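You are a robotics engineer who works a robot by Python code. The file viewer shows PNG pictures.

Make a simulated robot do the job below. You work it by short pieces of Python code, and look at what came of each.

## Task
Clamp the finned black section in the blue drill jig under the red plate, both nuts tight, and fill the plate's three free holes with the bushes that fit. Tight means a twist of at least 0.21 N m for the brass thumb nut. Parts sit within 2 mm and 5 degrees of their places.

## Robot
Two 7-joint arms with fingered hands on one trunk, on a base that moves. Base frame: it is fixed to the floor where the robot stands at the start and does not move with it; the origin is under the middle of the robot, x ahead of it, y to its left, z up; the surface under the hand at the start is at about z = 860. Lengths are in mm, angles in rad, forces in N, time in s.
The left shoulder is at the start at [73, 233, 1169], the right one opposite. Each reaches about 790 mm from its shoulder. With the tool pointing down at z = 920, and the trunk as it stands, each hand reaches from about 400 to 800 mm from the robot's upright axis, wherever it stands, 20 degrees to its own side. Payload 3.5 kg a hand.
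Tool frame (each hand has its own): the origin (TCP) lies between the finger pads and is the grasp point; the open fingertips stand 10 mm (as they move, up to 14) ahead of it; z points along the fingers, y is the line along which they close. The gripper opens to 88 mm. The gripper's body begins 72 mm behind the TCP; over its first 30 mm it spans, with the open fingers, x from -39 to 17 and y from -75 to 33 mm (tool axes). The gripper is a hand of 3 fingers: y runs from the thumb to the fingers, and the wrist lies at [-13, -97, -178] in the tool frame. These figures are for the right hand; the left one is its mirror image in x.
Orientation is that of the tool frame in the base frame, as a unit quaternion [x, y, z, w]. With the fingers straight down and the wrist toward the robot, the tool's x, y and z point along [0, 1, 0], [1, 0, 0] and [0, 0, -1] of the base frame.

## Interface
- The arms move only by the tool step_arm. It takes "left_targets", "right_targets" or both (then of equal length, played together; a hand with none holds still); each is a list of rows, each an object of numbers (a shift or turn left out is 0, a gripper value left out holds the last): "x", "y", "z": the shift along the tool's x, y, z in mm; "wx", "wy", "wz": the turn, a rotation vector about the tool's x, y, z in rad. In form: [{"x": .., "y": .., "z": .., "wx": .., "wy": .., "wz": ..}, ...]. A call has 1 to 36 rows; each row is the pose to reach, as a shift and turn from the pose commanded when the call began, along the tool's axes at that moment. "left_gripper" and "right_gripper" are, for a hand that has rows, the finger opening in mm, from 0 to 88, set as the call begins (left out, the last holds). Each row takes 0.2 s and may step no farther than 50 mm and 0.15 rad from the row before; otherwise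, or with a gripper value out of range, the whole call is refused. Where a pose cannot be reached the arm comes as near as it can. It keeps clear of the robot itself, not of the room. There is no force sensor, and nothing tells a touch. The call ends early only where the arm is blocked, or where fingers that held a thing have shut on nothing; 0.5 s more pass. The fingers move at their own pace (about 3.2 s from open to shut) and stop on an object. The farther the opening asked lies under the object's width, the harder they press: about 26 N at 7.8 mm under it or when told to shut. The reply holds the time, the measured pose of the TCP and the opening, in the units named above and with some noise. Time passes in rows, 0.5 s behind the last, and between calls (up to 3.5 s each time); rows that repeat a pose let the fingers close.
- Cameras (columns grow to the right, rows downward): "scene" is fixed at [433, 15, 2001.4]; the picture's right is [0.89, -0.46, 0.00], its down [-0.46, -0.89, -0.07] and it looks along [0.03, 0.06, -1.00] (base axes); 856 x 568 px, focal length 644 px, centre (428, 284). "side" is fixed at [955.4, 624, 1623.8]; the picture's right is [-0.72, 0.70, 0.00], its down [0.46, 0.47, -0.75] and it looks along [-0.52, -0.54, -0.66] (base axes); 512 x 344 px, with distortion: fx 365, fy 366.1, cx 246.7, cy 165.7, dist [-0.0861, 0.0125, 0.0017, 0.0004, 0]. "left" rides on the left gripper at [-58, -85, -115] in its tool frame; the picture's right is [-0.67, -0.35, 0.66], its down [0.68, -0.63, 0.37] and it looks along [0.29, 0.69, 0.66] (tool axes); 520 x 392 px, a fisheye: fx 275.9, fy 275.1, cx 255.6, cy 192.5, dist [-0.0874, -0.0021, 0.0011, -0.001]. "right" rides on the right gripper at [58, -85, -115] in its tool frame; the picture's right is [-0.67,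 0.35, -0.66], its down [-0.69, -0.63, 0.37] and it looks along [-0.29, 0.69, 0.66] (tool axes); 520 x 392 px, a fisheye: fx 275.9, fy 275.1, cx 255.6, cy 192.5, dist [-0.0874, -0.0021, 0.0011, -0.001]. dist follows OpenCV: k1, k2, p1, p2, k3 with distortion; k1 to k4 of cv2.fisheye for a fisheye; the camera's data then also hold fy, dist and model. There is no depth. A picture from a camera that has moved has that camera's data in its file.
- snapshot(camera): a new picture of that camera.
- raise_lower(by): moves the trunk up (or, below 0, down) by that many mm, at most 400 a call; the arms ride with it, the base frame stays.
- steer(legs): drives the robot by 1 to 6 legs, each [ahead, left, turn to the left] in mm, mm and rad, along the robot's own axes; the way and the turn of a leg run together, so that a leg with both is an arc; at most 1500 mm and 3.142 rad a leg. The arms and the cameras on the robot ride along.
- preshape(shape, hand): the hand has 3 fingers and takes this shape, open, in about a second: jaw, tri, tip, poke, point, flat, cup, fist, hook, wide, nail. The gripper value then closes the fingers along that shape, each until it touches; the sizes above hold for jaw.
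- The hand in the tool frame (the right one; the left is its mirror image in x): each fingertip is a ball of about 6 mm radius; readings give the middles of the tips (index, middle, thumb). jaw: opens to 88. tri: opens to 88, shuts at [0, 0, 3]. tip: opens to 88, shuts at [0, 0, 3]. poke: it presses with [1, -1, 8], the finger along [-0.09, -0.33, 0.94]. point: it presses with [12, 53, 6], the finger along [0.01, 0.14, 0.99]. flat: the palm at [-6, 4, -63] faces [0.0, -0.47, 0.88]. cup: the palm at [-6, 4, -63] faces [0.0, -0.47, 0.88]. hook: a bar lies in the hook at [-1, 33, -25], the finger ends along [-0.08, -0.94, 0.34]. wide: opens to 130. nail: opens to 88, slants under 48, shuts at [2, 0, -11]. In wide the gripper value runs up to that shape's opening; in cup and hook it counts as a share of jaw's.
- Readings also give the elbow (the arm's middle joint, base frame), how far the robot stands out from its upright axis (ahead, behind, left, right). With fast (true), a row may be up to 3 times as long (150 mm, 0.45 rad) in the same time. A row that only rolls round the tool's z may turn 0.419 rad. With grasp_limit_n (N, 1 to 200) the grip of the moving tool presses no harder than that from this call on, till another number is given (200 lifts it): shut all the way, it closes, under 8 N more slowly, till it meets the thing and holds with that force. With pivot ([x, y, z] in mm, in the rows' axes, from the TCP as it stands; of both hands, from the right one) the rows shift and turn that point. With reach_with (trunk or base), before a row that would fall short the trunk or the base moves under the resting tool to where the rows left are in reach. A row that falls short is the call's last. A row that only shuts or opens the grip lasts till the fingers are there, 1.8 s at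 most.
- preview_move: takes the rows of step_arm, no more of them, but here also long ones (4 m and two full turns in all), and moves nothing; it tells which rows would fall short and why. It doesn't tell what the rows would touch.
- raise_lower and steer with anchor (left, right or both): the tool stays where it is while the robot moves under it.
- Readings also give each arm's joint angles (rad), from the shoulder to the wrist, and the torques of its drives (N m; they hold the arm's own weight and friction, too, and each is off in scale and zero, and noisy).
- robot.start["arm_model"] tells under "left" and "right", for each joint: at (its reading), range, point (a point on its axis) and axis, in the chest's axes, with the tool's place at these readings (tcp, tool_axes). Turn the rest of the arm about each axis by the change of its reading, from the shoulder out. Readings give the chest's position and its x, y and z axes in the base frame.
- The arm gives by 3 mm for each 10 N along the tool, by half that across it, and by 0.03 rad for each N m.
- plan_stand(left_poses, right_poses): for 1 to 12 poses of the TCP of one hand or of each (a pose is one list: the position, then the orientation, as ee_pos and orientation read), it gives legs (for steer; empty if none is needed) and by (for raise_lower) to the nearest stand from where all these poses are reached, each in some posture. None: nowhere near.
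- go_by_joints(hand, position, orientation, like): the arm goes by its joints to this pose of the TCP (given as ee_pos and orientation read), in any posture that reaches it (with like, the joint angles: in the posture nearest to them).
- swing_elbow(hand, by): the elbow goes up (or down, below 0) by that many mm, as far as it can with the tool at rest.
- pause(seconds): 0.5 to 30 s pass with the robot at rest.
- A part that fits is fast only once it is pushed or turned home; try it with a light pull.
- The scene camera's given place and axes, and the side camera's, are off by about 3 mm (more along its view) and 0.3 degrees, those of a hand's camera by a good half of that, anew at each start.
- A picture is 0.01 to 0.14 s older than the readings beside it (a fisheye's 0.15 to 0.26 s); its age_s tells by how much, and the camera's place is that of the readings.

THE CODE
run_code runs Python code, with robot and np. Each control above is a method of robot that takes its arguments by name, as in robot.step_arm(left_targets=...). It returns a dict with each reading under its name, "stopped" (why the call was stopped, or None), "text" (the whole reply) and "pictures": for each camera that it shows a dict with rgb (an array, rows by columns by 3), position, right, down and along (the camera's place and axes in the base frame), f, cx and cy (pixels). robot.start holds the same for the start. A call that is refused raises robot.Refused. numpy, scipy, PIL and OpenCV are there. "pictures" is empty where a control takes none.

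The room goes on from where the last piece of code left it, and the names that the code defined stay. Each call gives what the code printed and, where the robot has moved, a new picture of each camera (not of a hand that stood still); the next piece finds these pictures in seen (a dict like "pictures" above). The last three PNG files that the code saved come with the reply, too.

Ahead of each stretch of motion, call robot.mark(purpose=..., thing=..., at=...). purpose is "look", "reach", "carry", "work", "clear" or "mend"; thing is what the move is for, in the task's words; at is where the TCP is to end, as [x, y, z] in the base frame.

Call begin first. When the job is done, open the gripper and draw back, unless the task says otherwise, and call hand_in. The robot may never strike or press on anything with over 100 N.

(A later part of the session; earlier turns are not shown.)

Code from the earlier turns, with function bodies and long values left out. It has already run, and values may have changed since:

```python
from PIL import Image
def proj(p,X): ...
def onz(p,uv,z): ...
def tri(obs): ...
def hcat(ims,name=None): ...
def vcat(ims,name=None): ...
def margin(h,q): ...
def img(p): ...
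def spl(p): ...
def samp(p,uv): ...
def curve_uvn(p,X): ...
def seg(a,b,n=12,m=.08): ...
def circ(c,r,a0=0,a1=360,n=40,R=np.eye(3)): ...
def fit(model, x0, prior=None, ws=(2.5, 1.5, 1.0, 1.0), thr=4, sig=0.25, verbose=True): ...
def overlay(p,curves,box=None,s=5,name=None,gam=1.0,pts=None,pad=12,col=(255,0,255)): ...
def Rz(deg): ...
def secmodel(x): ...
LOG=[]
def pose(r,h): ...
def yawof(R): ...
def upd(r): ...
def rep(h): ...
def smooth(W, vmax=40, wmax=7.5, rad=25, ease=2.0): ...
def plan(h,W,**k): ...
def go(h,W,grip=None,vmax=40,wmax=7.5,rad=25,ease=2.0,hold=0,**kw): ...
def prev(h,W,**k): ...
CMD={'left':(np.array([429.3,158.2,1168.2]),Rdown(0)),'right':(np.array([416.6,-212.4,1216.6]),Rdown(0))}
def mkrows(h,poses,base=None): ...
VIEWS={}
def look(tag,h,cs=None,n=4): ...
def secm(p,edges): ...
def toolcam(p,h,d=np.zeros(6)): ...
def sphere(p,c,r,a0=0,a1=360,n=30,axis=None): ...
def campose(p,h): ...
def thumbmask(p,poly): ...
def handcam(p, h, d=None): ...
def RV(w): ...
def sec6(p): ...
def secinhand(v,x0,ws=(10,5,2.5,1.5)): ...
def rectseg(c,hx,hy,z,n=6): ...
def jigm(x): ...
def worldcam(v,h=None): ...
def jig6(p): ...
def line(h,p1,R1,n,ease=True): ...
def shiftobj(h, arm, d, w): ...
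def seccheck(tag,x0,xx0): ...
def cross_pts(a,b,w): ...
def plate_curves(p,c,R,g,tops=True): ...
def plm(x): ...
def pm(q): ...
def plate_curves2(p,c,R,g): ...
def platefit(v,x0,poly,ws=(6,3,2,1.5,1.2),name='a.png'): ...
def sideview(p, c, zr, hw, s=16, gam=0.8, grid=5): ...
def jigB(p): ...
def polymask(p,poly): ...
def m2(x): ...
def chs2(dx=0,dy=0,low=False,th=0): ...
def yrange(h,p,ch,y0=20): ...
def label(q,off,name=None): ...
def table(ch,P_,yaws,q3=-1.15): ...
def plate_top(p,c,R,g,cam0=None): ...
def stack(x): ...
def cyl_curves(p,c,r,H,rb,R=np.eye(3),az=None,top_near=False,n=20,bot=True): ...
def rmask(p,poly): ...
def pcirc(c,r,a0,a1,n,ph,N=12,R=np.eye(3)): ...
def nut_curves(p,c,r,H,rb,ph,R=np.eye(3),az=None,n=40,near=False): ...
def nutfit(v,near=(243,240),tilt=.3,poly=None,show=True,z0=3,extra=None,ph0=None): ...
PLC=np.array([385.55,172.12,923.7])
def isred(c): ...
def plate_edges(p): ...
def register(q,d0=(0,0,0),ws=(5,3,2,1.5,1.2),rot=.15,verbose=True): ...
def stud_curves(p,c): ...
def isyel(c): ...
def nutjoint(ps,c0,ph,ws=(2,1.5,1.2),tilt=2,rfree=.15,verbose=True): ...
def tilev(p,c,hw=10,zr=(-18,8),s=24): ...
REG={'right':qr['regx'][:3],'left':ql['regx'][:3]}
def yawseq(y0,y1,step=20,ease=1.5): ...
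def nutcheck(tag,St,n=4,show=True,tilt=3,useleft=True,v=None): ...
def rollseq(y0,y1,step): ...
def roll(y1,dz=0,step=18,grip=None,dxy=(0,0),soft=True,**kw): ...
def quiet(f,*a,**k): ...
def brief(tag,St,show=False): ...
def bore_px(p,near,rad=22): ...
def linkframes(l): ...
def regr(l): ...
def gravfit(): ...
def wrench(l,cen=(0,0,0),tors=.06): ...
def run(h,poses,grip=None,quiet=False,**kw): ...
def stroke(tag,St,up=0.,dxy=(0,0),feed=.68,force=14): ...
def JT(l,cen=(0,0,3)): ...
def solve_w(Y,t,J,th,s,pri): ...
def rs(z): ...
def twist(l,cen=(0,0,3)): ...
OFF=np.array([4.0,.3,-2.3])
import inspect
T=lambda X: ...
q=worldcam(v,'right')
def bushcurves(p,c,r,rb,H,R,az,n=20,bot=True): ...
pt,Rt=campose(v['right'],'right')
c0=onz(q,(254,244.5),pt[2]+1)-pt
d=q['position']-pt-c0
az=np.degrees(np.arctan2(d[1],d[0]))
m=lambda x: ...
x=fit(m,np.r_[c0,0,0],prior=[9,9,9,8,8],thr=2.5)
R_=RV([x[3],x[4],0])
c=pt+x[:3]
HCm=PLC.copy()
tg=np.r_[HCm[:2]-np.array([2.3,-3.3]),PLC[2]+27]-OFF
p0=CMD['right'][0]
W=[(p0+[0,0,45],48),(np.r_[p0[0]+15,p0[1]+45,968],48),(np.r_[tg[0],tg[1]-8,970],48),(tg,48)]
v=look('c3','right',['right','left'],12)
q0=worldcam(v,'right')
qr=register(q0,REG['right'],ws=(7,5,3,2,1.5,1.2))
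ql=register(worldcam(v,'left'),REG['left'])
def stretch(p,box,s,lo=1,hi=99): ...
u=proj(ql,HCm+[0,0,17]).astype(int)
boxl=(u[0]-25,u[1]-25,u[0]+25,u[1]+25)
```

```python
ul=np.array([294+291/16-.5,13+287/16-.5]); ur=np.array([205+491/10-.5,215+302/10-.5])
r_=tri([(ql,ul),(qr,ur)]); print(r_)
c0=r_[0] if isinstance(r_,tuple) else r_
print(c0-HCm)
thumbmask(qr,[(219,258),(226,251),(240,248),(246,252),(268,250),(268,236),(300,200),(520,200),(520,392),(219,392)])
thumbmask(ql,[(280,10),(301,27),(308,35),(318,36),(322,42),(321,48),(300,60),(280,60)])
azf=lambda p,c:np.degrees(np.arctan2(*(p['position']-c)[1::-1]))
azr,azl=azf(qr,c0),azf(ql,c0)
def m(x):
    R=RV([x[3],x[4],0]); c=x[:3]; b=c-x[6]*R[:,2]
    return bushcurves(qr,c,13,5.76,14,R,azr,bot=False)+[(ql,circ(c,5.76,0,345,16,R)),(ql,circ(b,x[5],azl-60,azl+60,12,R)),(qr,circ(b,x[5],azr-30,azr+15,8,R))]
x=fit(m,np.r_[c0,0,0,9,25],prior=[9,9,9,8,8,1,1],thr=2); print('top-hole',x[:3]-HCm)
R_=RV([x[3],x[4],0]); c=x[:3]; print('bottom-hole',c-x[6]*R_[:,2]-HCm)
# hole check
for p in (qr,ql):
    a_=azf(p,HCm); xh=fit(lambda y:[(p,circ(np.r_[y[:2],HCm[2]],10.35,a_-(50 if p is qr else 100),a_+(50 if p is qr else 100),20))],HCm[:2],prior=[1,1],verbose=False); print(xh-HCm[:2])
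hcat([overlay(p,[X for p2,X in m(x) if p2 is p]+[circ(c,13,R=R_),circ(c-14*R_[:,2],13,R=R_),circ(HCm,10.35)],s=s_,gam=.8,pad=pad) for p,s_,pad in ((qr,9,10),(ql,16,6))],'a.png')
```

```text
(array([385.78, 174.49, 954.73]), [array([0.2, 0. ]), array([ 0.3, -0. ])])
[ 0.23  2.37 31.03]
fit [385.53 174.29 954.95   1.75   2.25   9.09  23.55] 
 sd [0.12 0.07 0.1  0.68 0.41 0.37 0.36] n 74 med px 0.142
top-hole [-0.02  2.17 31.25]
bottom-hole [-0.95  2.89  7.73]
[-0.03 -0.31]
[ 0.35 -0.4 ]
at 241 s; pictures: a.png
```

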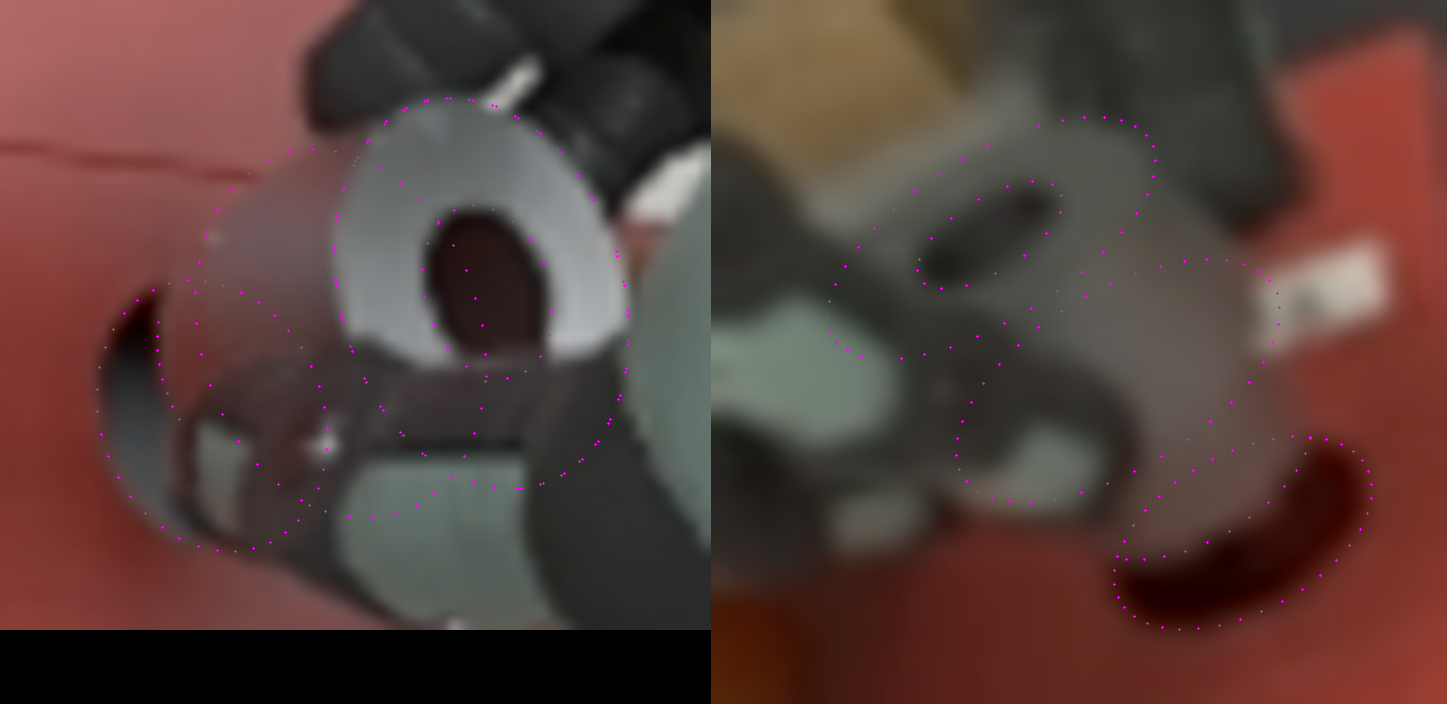

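```python
pt,Rt=campose(v['right'],'right'); D=RV(qr['regx'][3:]); tcp=qr['position']+D@(pt-q0['position'])
arm=c-24*R_[:,2]-tcp; print(arm)
p1,R1=shiftobj('right',arm,[1.1,-3.1,-5.5],[-1.2,-1.8,0])
ps=line('right',p1,R1,2); run('right',ps+[ps[-1]])
def bushcheck(tag,H,guess,r,rb,rs,L=24,n=8,polyr=None,polyl=None,bottom=True,tilt0=(0,0),show=True,v=None,tp=8,azw=(-30,15)):
    v=v or look(tag,'right',['right','left'],n)
    q0=worldcam(v,'right'); qr=register(q0,REG['right'],ws=(7,5,3,2,1.5,1.2)); ql=register(worldcam(v,'left'),REG['left'])
    pt,Rt=campose(v['right'],'right'); D=RV(qr['regx'][3:]); tcp=qr['position']+D@(pt-q0['position']); Rt=D@Rt
    c0=tcp+Rt@np.array(guess,float)
    if polyr is not None: thumbmask(qr,polyr)
    if polyl is not None: thumbmask(ql,np.array(polyl)+proj(ql,c0))
    azr,azl=azf(qr,c0),azf(ql,c0)
    def m(x):
        R=RV([x[3],x[4],0]); c=x[:3]; b=c-x[6]*R[:,2]
        o=bushcurves(qr,c,r,rb,14,R,azr,bot=False)+[(ql,circ(c,rb,0,345,16,R))]
        if bottom: o+=[(ql,circ(b,x[5],azl-60,azl+60,12,R)),(qr,circ(b,x[5],azr+azw[0],azr+azw[1],8,R))]
        return o
    x=fit(m,np.r_[c0,tilt0,rs,L],prior=[9,9,9,tp,tp,.4,.5],thr=2); R_=RV([x[3],x[4],0]); c=x[:3]
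    print('top-hole',c-H,'bottom-hole',c-x[6]*R_[:,2]-H,'tilt',x[3:5],'in tool',Rt.T@(c-tcp),'tcp-cmd',tcp-v['cmd'][0])
    v.update(qr=qr,ql=ql,tcp=tcp,Rt=Rt,x=x,intool=Rt.T@(c-tcp))
    if show: hcat([overlay(p,[X for p2,X in m(x) if p2 is p]+[circ(c,r,R=R_),circ(c-14*R_[:,2],r,R=R_),circ(H,rs+1.25)],s=s_,gam=.8,pad=pad) for p,s_,pad in ((qr,9,14),(ql,16,8))],'a.png')
    return v
g=(D@Rt).T@(c-tcp); print(g)
PR=[(219,258),(226,251),(240,248),(246,252),(268,250),(268,236),(300,200),(520,200),(520,392),(219,392)]
PL=np.array([(280,10),(301,27),(308,35),(318,36),(322,42),(321,48),(300,60),(280,60)])-ul
v=bushcheck('c4',HCm,g,13,5.76,9.1,23.6,polyr=PR,polyl=PL)
print(twist(LOG[-1]),twist(LOG[-2]))
```

```text
[  1.44  -2.86 -19.87]
t=242.2 right pos [379.6 174.5 946.8] yaw 47.9 err [-0.13  2.07 -0.58] rot [ 0.5  -0.02 -0.08] open 15.9 stopped None
   q [ 1.27  0.58 -1.45  2.01  0.99 -1.25  1.39] tq [15.96  2.79  4.18  1.78 -0.39  0.02  0.09] tips [[5.9, 11.4, 4.0], [-9.1, 14.9, 4.2], [0.4, -15.6, 2.8]]
[-4.18 -1.08 -4.09]
reg [ 2.33 -0.53 -4.15 -0.03  0.    0.27] n 199 med 0.15
reg [ 1.52 -2.41 -0.77  0.57  0.19  0.56] n 201 med 0.23
fit [385.66 170.23 949.72   0.3    0.28   9.17  23.58] 
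 sd [0.11 0.07 0.1  0.69 0.36 0.26 0.26] n 75 med px 0.113
top-hole [ 0.11 -1.89 26.02] bottom-hole [-0.01 -1.76  2.44] tilt [0.3  0.28] in tool [-4.17 -1.05 -4.12] tcp-cmd [ 3.66  1.29 -1.92]
(array([-0.15,  0.87,  0.31,  0.  , -0.01, -0.05]), np.float64(0.048), 1.6) (array([ 0.19, -0.29, -0.98,  0.  ,  0.01, -0.04]), np.float64(0.048), 1.5)
at 242 s; pictures: scene, right, side, a.png
```

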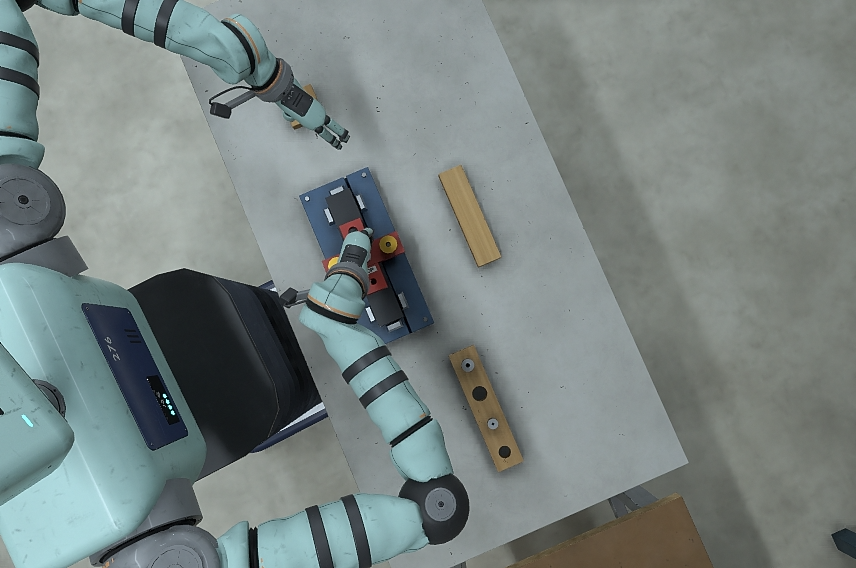

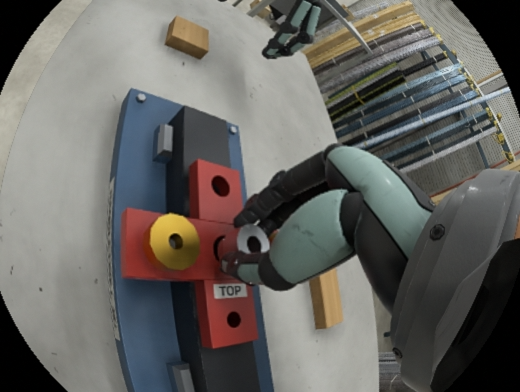

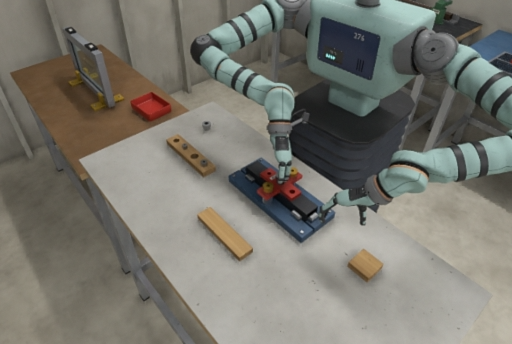

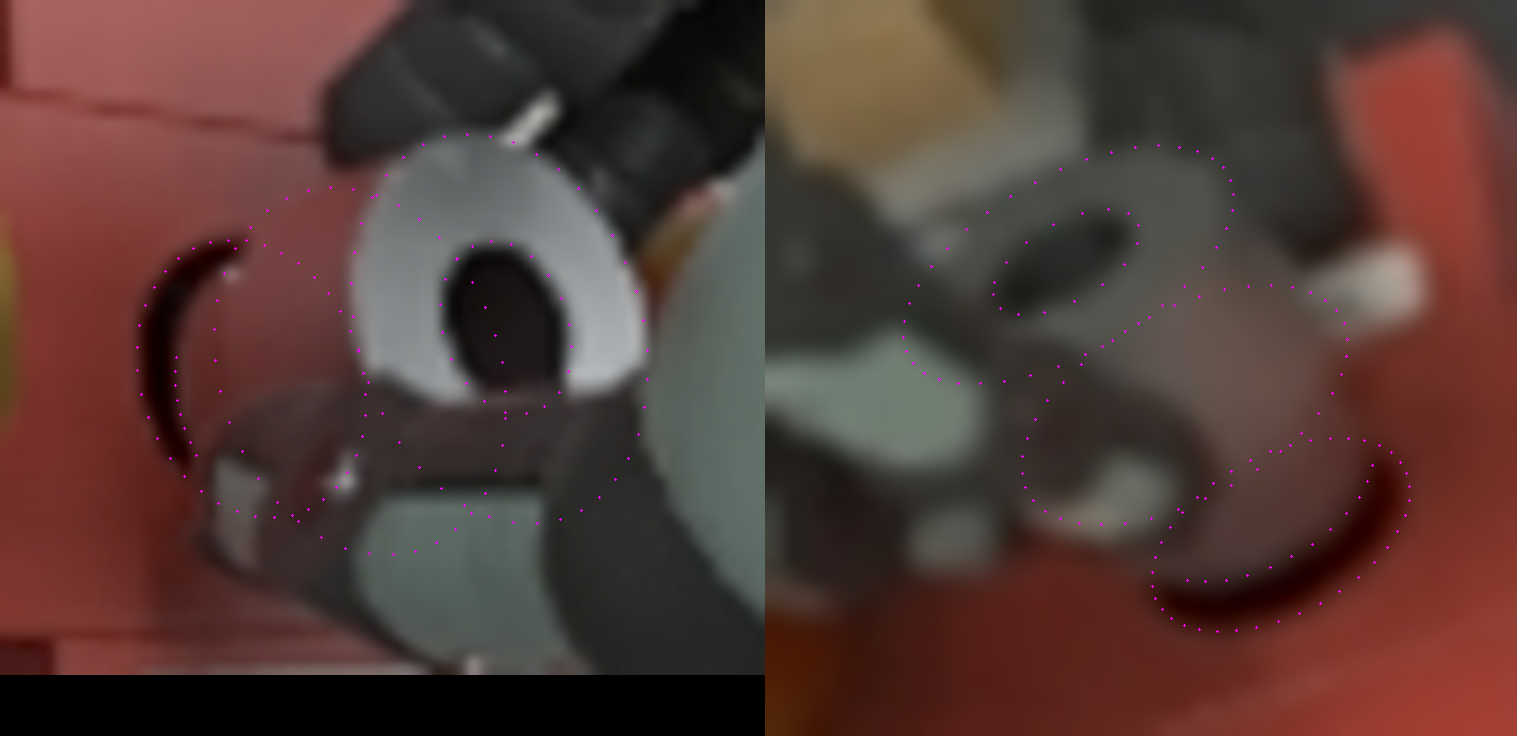

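```python
p0,R0=CMD['right']
run('right',[(p0+d,R0) for d in np.array([[0,1.3,-1.2],[0,1.3,-3.5],[0,1.3,-6],[0,1.3,-6]])])
v=bushcheck('c5',HCm,v['intool'],13,5.76,9.1,23.6,polyr=PR,polyl=PL,bottom=False)
print(twist(LOG[-1]))
```

```text
t=243.2 right pos [379.6 176.2 942.7] yaw 48.0 err [-0.13  2.47  1.32] rot [ 0.57 -0.17  0.03] open 16.3 stopped None
   q [ 1.26  0.57 -1.45  2.    0.98 -1.25  1.39] tq [14.64  5.11  2.98  1.34 -0.23 -0.49  0.09] tips [[5.9, 11.4, 4.0], [-7.9, 13.6, 2.8], [1.3, -15.5, 2.0]]
reg [ 3.61 -0.72 -2.9  -0.18 -0.02  0.2 ] n 195 med 0.18
reg [ 1.26 -2.75  0.73  0.65  0.07  0.62] n 197 med 0.19
fit [385.3  172.26 946.19  -1.97  -1.67   9.1   23.6 ] 
 sd [0.14 0.07 0.14 0.74 0.46 0.4  0.5 ] n 56 med px 0.133
top-hole [-0.25  0.14 22.49] bottom-hole [ 0.44 -0.67 -1.09] tilt [-1.97 -1.67] in tool [-3.45 -1.13 -5.  ] tcp-cmd [ 3.93  1.58 -0.3 ]
(array([-2.07, -0.7 ,  2.77, -0.01, -0.01,  0.07]), np.float64(0.048), 1.7)
at 243 s; pictures: scene, right, side, a.png
```

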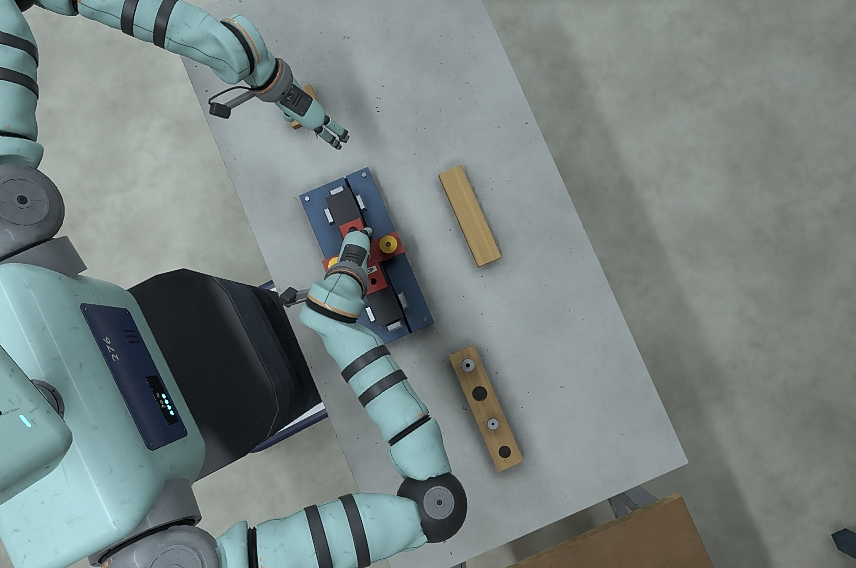

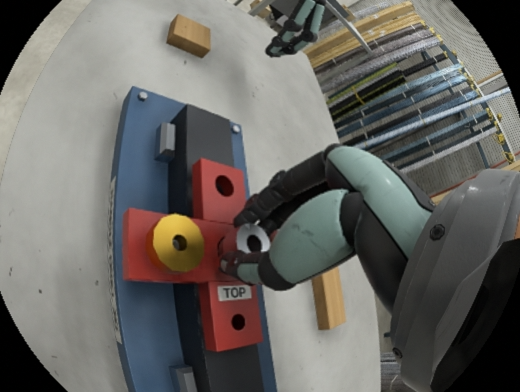

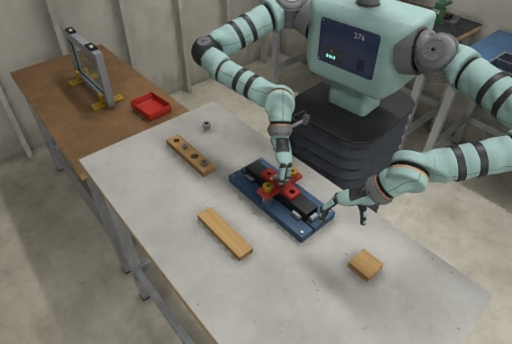

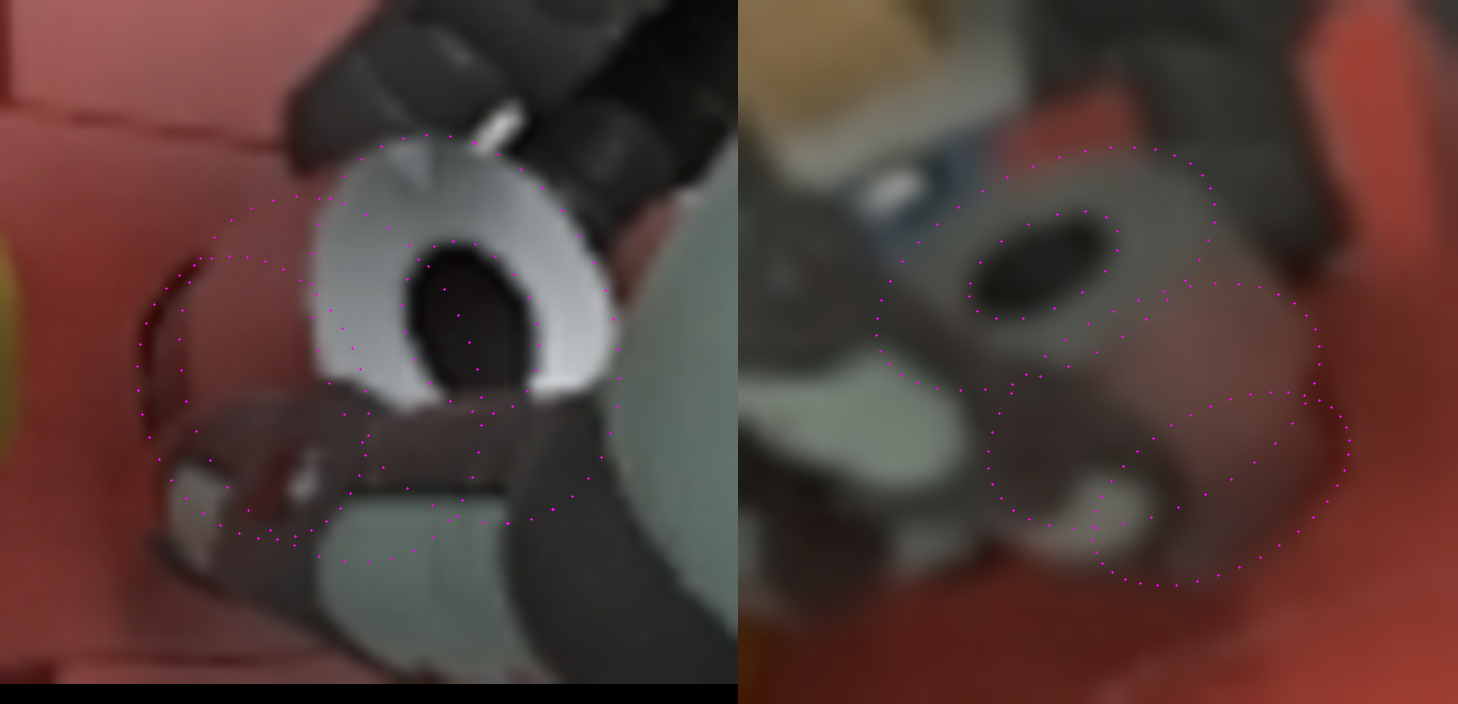

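```python
v=bushcheck('c5',HCm,v['intool'],13,5.76,9.1,23.6,polyr=PR,polyl=PL,bottom=False,n=16,show=False)
qr,ql=v['qr'],v['ql']; print(azf(qr,HCm),azf(ql,HCm),qr['position']-HCm,ql['position']-HCm)
def polar(p,H,a0,a1,r0=7,r1=13,s=4):
    A=np.radians(np.arange(a0,a1,.25)); Rr=np.arange(r0,r1,.025); X=H+np.stack([np.outer(Rr,np.cos(A)),np.outer(Rr,np.sin(A)),np.zeros((len(Rr),len(A)))],-1)
    a=samp(p,proj(p,X.reshape(-1,3))).reshape(len(Rr),len(A),3); return Image.fromarray(np.clip(a*2,0,255).astype(np.uint8))
vcat([polar(qr,HCm,60,280),polar(ql,HCm,0,220),polar(VIEWS['c4']['qr'],HCm,60,280),polar(VIEWS['c4']['ql'],HCm,0,220)],'a.png')
u=proj(ql,HCm+[0,0,12]).astype(int); boxl=(u[0]-22,u[1]-22,u[0]+22,u[1]+22)
hcat([stretch(ql,boxl,16,1,93),stretch(VIEWS['c4']['ql'],boxl,16,1,93)],'b.png')
```

```text
reg [ 3.64 -0.76 -2.9  -0.18 -0.02  0.21] n 194 med 0.17
reg [ 1.39 -2.79  0.65  0.65  0.07  0.59] n 196 med 0.19
fit [385.32 172.27 946.17  -1.97  -1.65   9.1   23.6 ] 
 sd [0.14 0.07 0.14 0.74 0.46 0.4  0.5 ] n 56 med px 0.138
top-hole [-0.23  0.15 22.47] bottom-hole [ 0.45 -0.67 -1.1 ] tilt [-1.97 -1.65] in tool [-3.45 -1.12 -5.  ] tcp-cmd [ 3.94  1.58 -0.32]
-169.053362320139 106.21287707584638 [-111.87  -21.64  132.97] [-72.05 247.8  162.64]
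at 243 s; pictures: a.png, b.png
```

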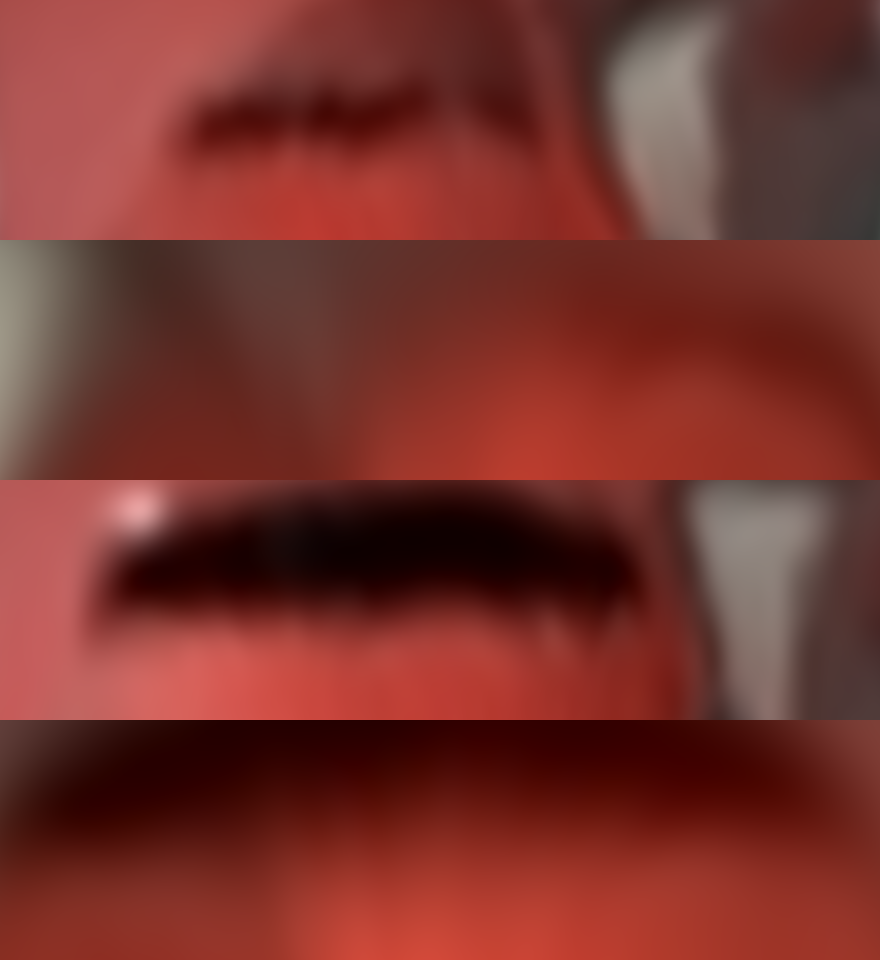

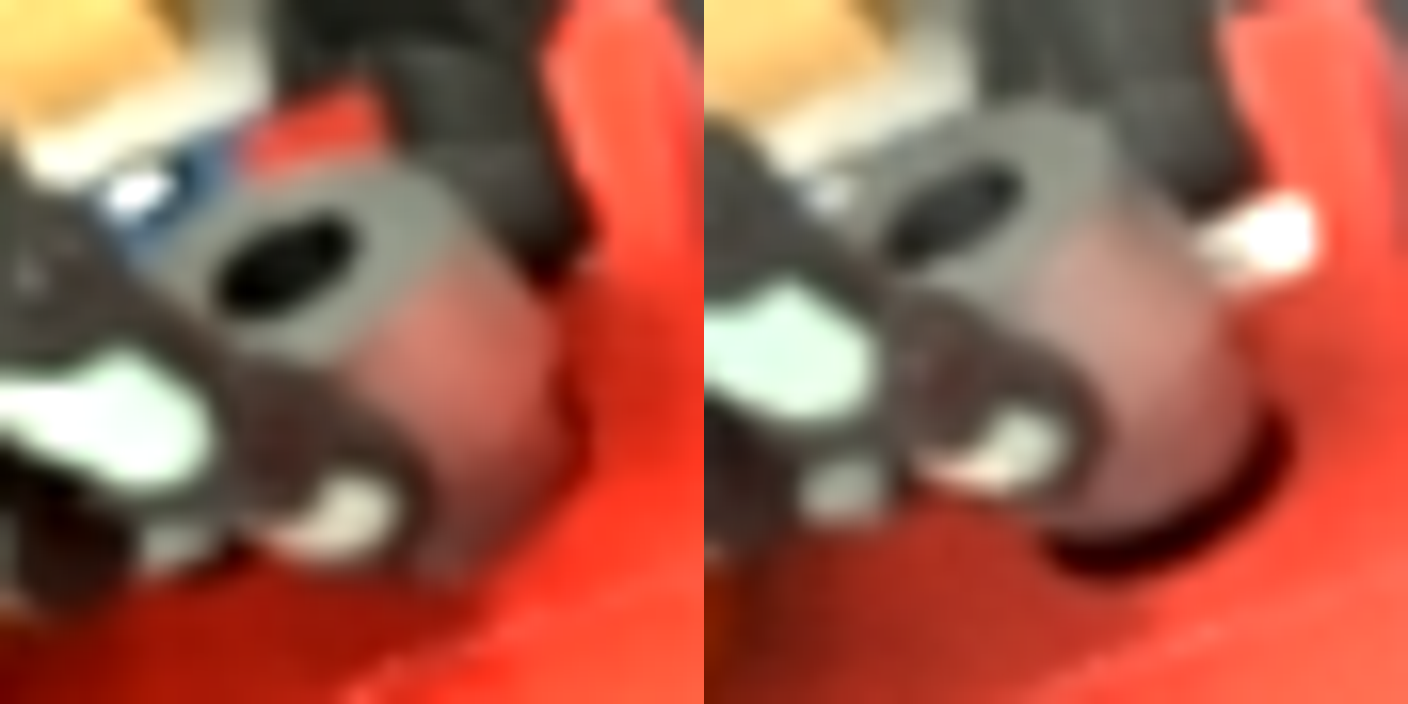

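```python
p0,R0=CMD['right']
run('right',[(p0+d,R0) for d in np.array([[-0.9,0,0.8],[-0.9,0,-0.5],[-0.9,0,-2],[-0.9,0,-2]])])
v=bushcheck('c6',HCm,v['intool'],13,5.76,9.1,23.6,polyr=PR,polyl=PL,bottom=False)
print(twist(LOG[-1]))
```

```text
t=244.2 right pos [379.  177.3 940.9] yaw 48.0 err [0.17 3.57 1.52] rot [ 0.46 -0.13  0.02] open 16.8 stopped None
   q [ 1.26  0.57 -1.47  2.    0.97 -1.23  1.4 ] tq [13.93  6.05  2.    0.83  0.04 -0.84 -0.06] tips [[5.9, 11.4, 4.0], [-9.1, 13.4, 2.6], [1.0, -16.9, 2.6]]
reg [ 4.14 -0.44 -3.25 -0.16 -0.06  0.2 ] n 190 med 0.19
reg [ 1.62 -3.12  0.45  0.62  0.08  0.52] n 196 med 0.22
fit [383.79 172.07 944.92  -1.13  -6.76   9.1   23.6 ] 
 sd [0.12 0.07 0.11 0.97 0.62 0.4  0.5 ] n 55 med px 0.199
top-hole [-1.76 -0.05 21.22] bottom-hole [ 1.02 -0.51 -2.22] tilt [-1.13 -6.76] in tool [-2.98 -1.57 -5.11] tcp-cmd [3.96 1.4  0.33]
(array([-3.37, -2.29,  5.01, -0.  ,  0.  , -0.05]), np.float64(0.048), 0.7)
at 244 s; pictures: scene, side, a.png
```

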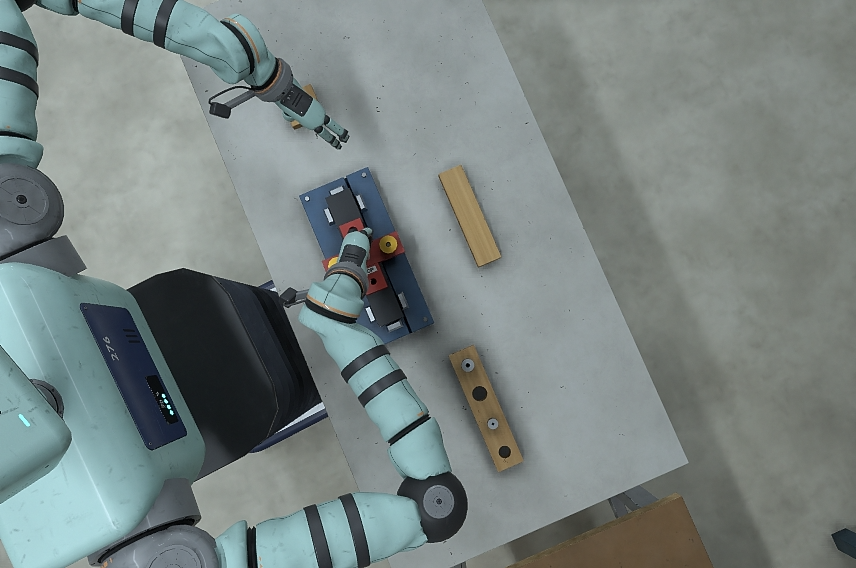

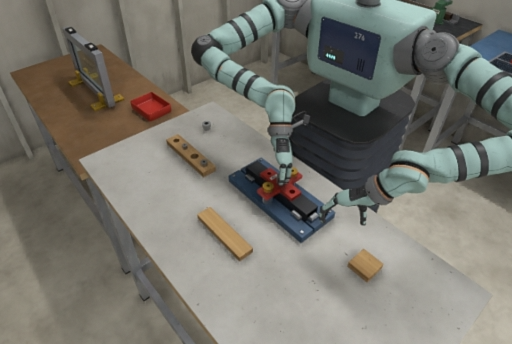

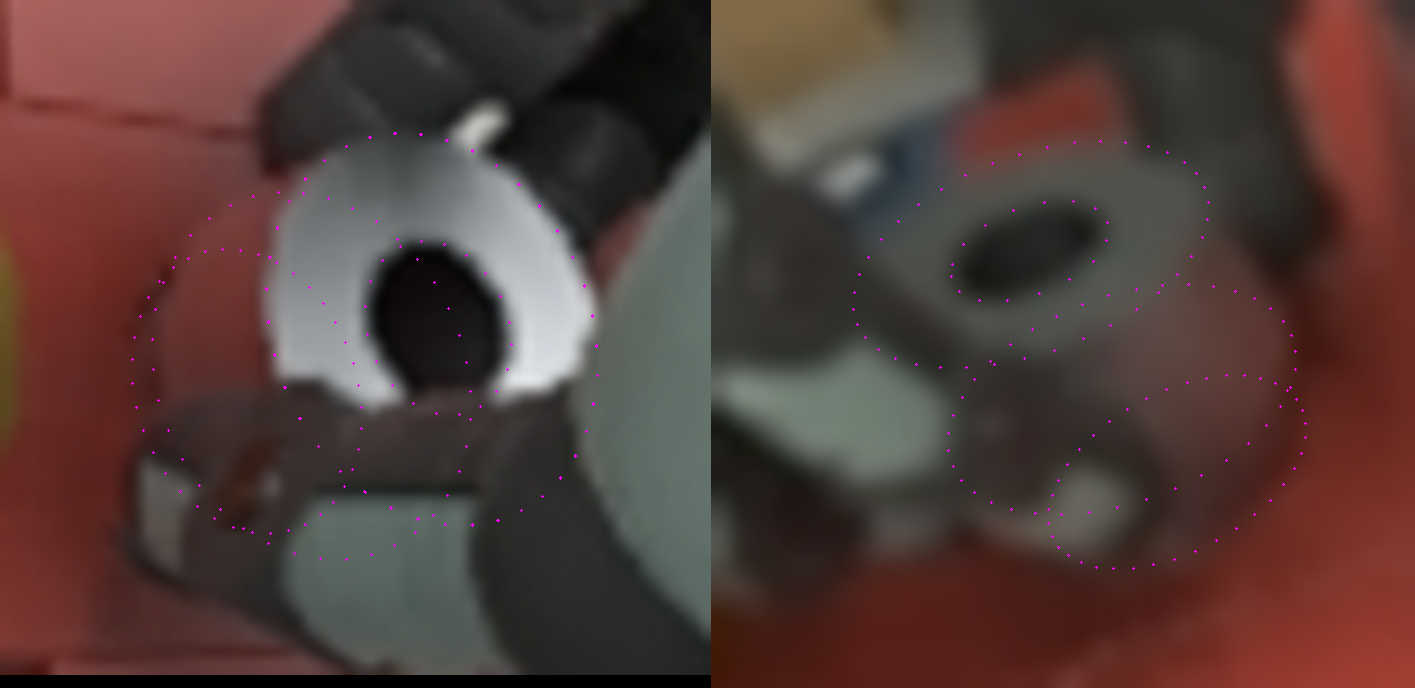

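```python
x=v['x']; R_=RV([x[3],x[4],0]); arm=x[:3]-22*R_[:,2]-v['tcp']
p0,R0=CMD['right']
p1,R1=shiftobj('right',arm,[-0.2,0,2.8],[0.3,3.5,0])
ps=line('right',p1,R1,2); ps[0]=(ps[0][0]+[0,0,1.0],ps[0][1]); run('right',ps+[ps[-1]])
v=bushcheck('c7',HCm,v['intool'],13,5.76,9.1,23.6,polyr=PR,polyl=PL,bottom=False)
print(twist(LOG[-1]))
```

```text
t=245.3 right pos [380.3 175.6 942.5] yaw 48.1 err [0.65 1.95 0.11] rot [ 0.32 -0.01  0.02] open 17.4 stopped None
   q [ 1.28  0.58 -1.46  1.97  1.05 -1.19  1.35] tq [16.61  3.9   4.16  1.97 -0.3  -0.01  0.06] tips [[4.8, 10.6, 3.7], [-8.9, 13.7, 2.7], [0.4, -16.7, 1.9]]
reg [ 2.85 -1.46 -2.62 -0.03  0.01  0.35] n 194 med 0.17
reg [ 1.25 -2.67 -0.26  0.53  0.34  0.42] n 203 med 0.21
fit [386.05 170.71 945.11   2.8    1.15   9.1   23.6 ] 
 sd [0.12 0.06 0.11 0.73 0.48 0.4  0.5 ] n 51 med px 0.094
top-hole [ 0.5  -1.41 21.41] bottom-hole [ 0.03 -0.26 -2.16] tilt [2.8  1.15] in tool [-4.52 -1.59 -4.54] tcp-cmd [ 3.95  1.19 -1.81]
(array([-0.25, -0.8 , -0.9 , -0.  , -0.  , -0.02]), np.float64(0.048), 0.4)
at 245 s; pictures: scene, side, a.png
```

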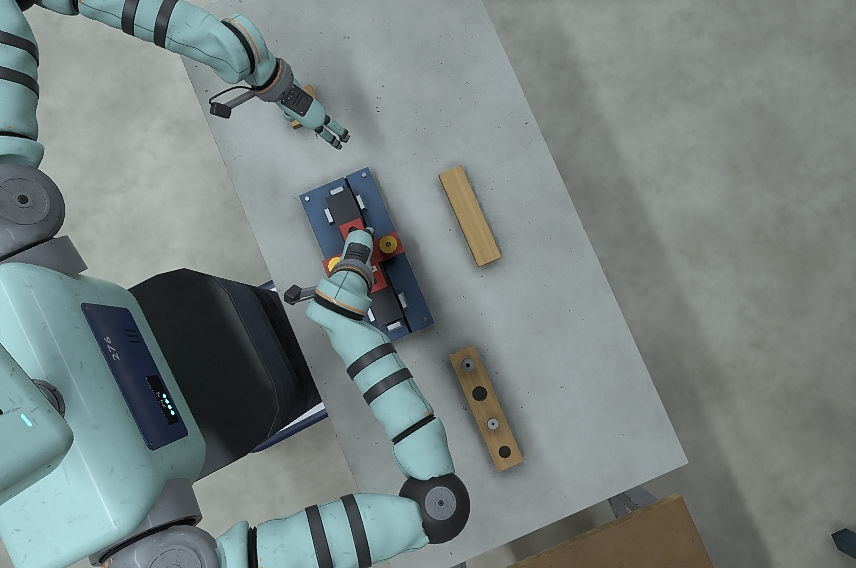

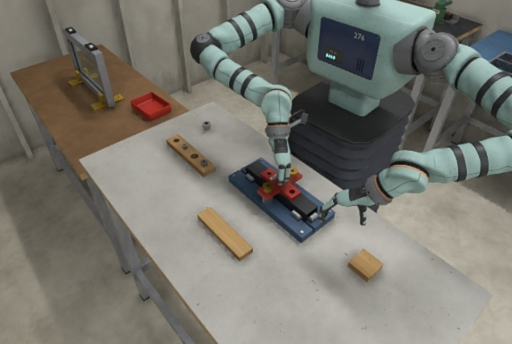

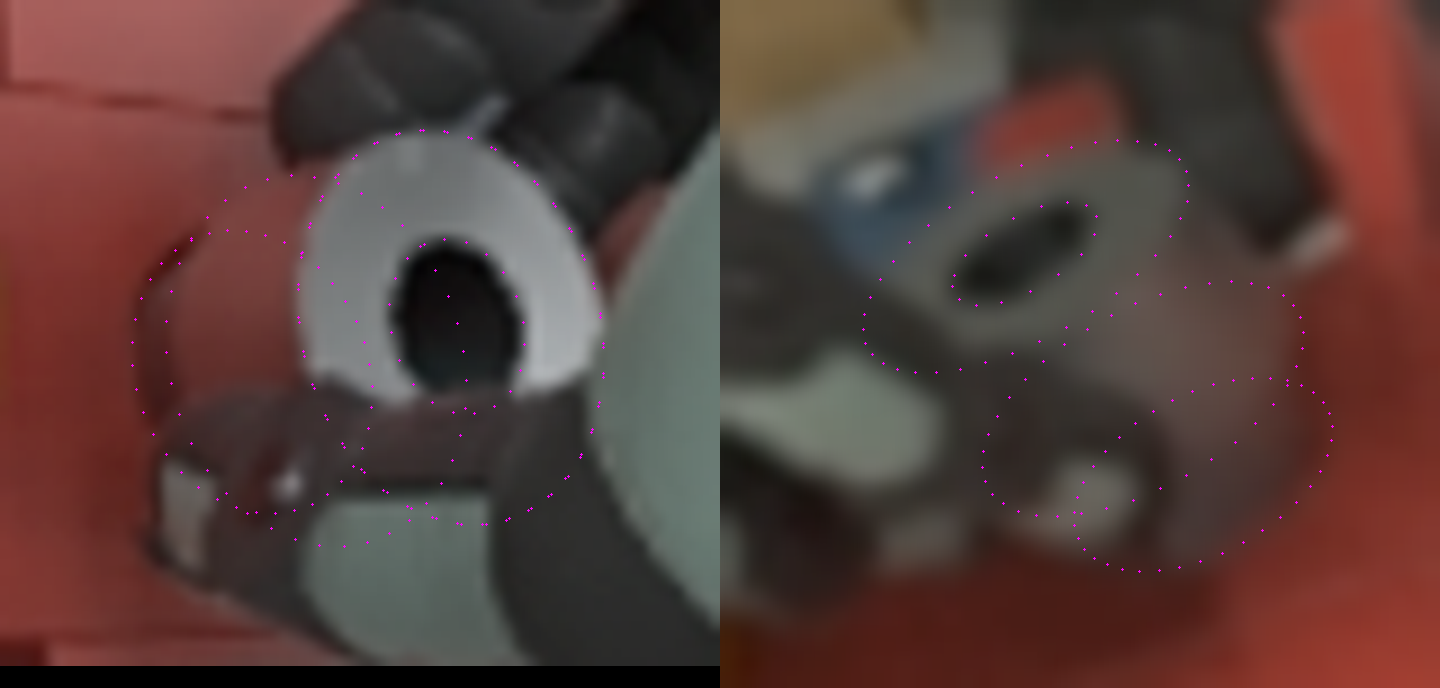

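```python
p0,R0=CMD['right']
run('right',[(p0+d,R0) for d in np.array([[-0.3,0.7,-1],[-0.3,0.8,-2.5],[-0.3,0.8,-4],[-0.3,0.8,-4]])])
v=bushcheck('c8',HCm,v['intool'],13,5.76,9.1,23.6,polyr=PR,polyl=PL,bottom=False)
print(twist(LOG[-1]))
```

```text
t=246.3 right pos [380.7 177.7 939.3] yaw 48.1 err [1.35 3.25 0.91] rot [ 0.13 -0.18  0.02] open 16.5 stopped None
   q [ 1.28  0.57 -1.47  1.96  1.04 -1.19  1.35] tq [16.38  3.22  4.04  2.07 -0.33  0.08  0.1 ] tips [[5.0, 12.2, 4.2], [-8.9, 13.7, 2.7], [0.4, -16.7, 1.9]]
reg [ 3.81 -0.57 -3.24 -0.18 -0.02  0.19] n 192 med 0.17
reg [ 1.79 -2.37  0.46  0.65  0.43  0.35] n 200 med 0.17
fit [386.06 171.95 941.21  -0.36   0.62   9.1   23.6 ] 
 sd [0.14 0.07 0.14 0.72 0.48 0.4  0.5 ] n 54 med px 0.128
top-hole [ 0.51 -0.17 17.51] bottom-hole [ 0.26 -0.31 -6.09] tilt [-0.36  0.62] in tool [-4.08 -1.47 -4.79] tcp-cmd [ 4.51  1.25 -1.97]
(array([ 0.27,  0.15,  0.01, -0.01, -0.01,  0.01]), np.float64(0.048), 1.1)
at 246 s; pictures: scene, right, side, a.png
```

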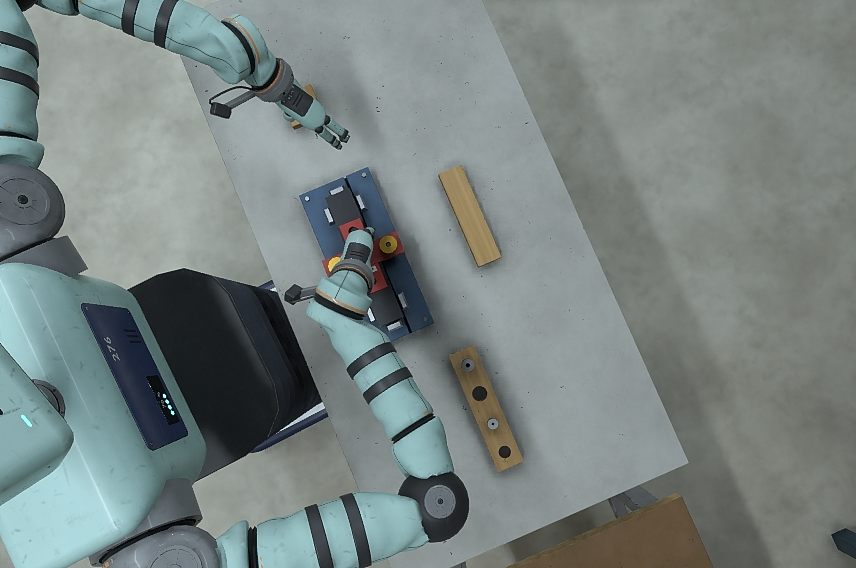

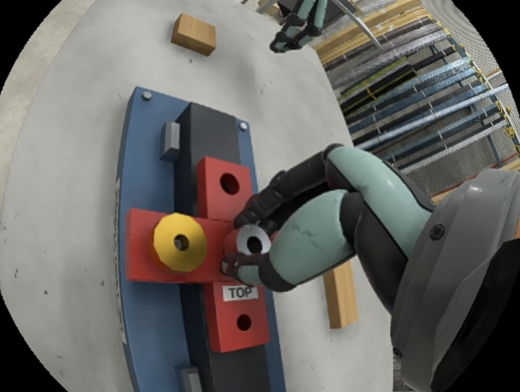

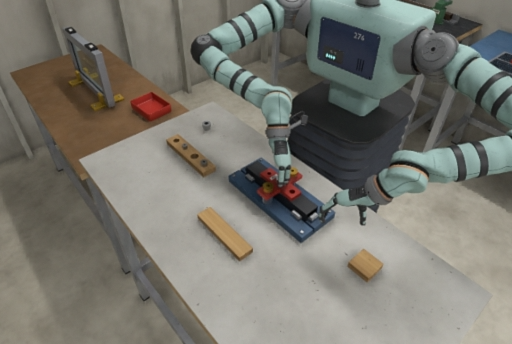

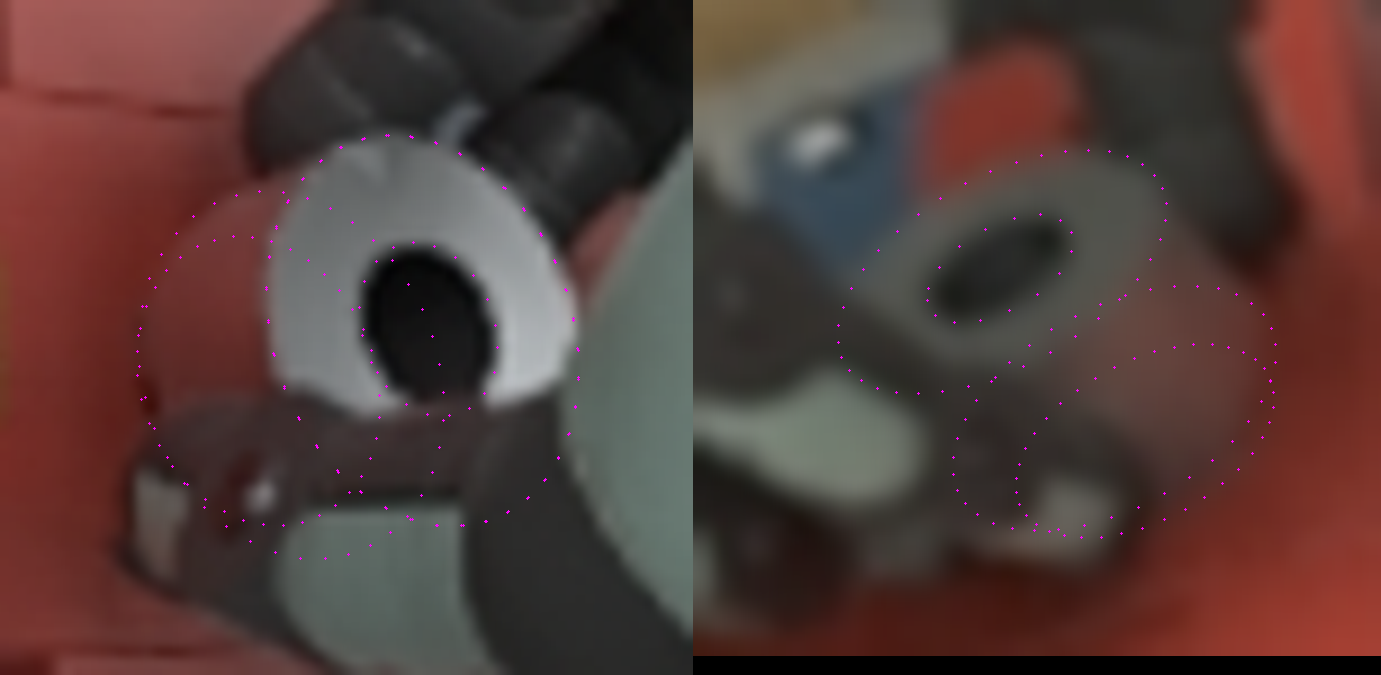

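```python
p0,R0=CMD['right']
run('right',[(p0+d,R0) for d in np.array([[-0.1,0,-2],[-0.1,0,-3.8]])])
print(twist(LOG[-1]))
robot.mark(purpose='clear',thing='bush for the middle hole',at=[float(a) for a in CMD['right'][0]+[0,0,35]])
run('right',[CMD['right']],grip=34)
v=bushcheck('c9',HCm,v['intool'],13,5.76,9.1,23.6,polyr=[(215,268),(226,261),(246,260),(268,256),(268,236),(300,200),(520,200),(520,392),(215,392)],polyl=PL,bottom=False)
print(twist(LOG[-1]))
```

```text
t=246.9 right pos [380.  177.1 935.3] yaw 48.1 err [0.75 2.65 0.71] rot [ 0.13 -0.18  0.02] open 16.5 stopped None
   q [ 1.27  0.57 -1.47  1.96  1.03 -1.18  1.35] tq [14.79  3.97  3.33  2.04 -0.1  -0.05  0.12] tips [[5.3, 10.4, 3.0], [-8.9, 13.7, 2.7], [0.4, -17.1, 3.3]]
(array([ 0.06, -0.82,  1.81, -0.01, -0.  ,  0.07]), np.float64(0.048), 2.0)
t=248.4 right pos [380.7 176.9 935.9] yaw 48.1 err [1.45 2.45 1.31] rot [ 0.35 -0.26  0.02] open 38.7 stopped None
   q [ 1.27  0.57 -1.47  1.96  1.03 -1.18  1.35] tq [14.65  4.45  2.56  1.62 -0.05 -0.1   0.04] tips [[4.5, 28.1, 2.7], [-9.1, 24.0, 3.3], [-0.7, -24.3, 2.7]]
reg [ 3.32 -0.57 -3.71 -0.08 -0.02  0.37] n 185 med 0.16
reg [ 1.21 -1.65  0.45  0.56  0.35  0.4 ] n 193 med 0.20
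fit [385.47 171.57 936.97   0.64   0.1    9.1   23.6 ] 
 sd [0.14 0.06 0.14 0.65 0.4  0.4  0.5 ] n 61 med px 0.14
top-hole [-0.08 -0.55 13.27] bottom-hole [ -0.12  -0.28 -10.33] tilt [0.64 0.1 ] in tool [-4.48 -1.66 -3.37] tcp-cmd [ 3.9   1.3  -0.99]
(array([-0.1 ,  0.05,  4.6 , -0.01,  0.01, -0.02]), np.float64(0.048), 1.9)
at 248 s; pictures: scene, right, side, a.png
```

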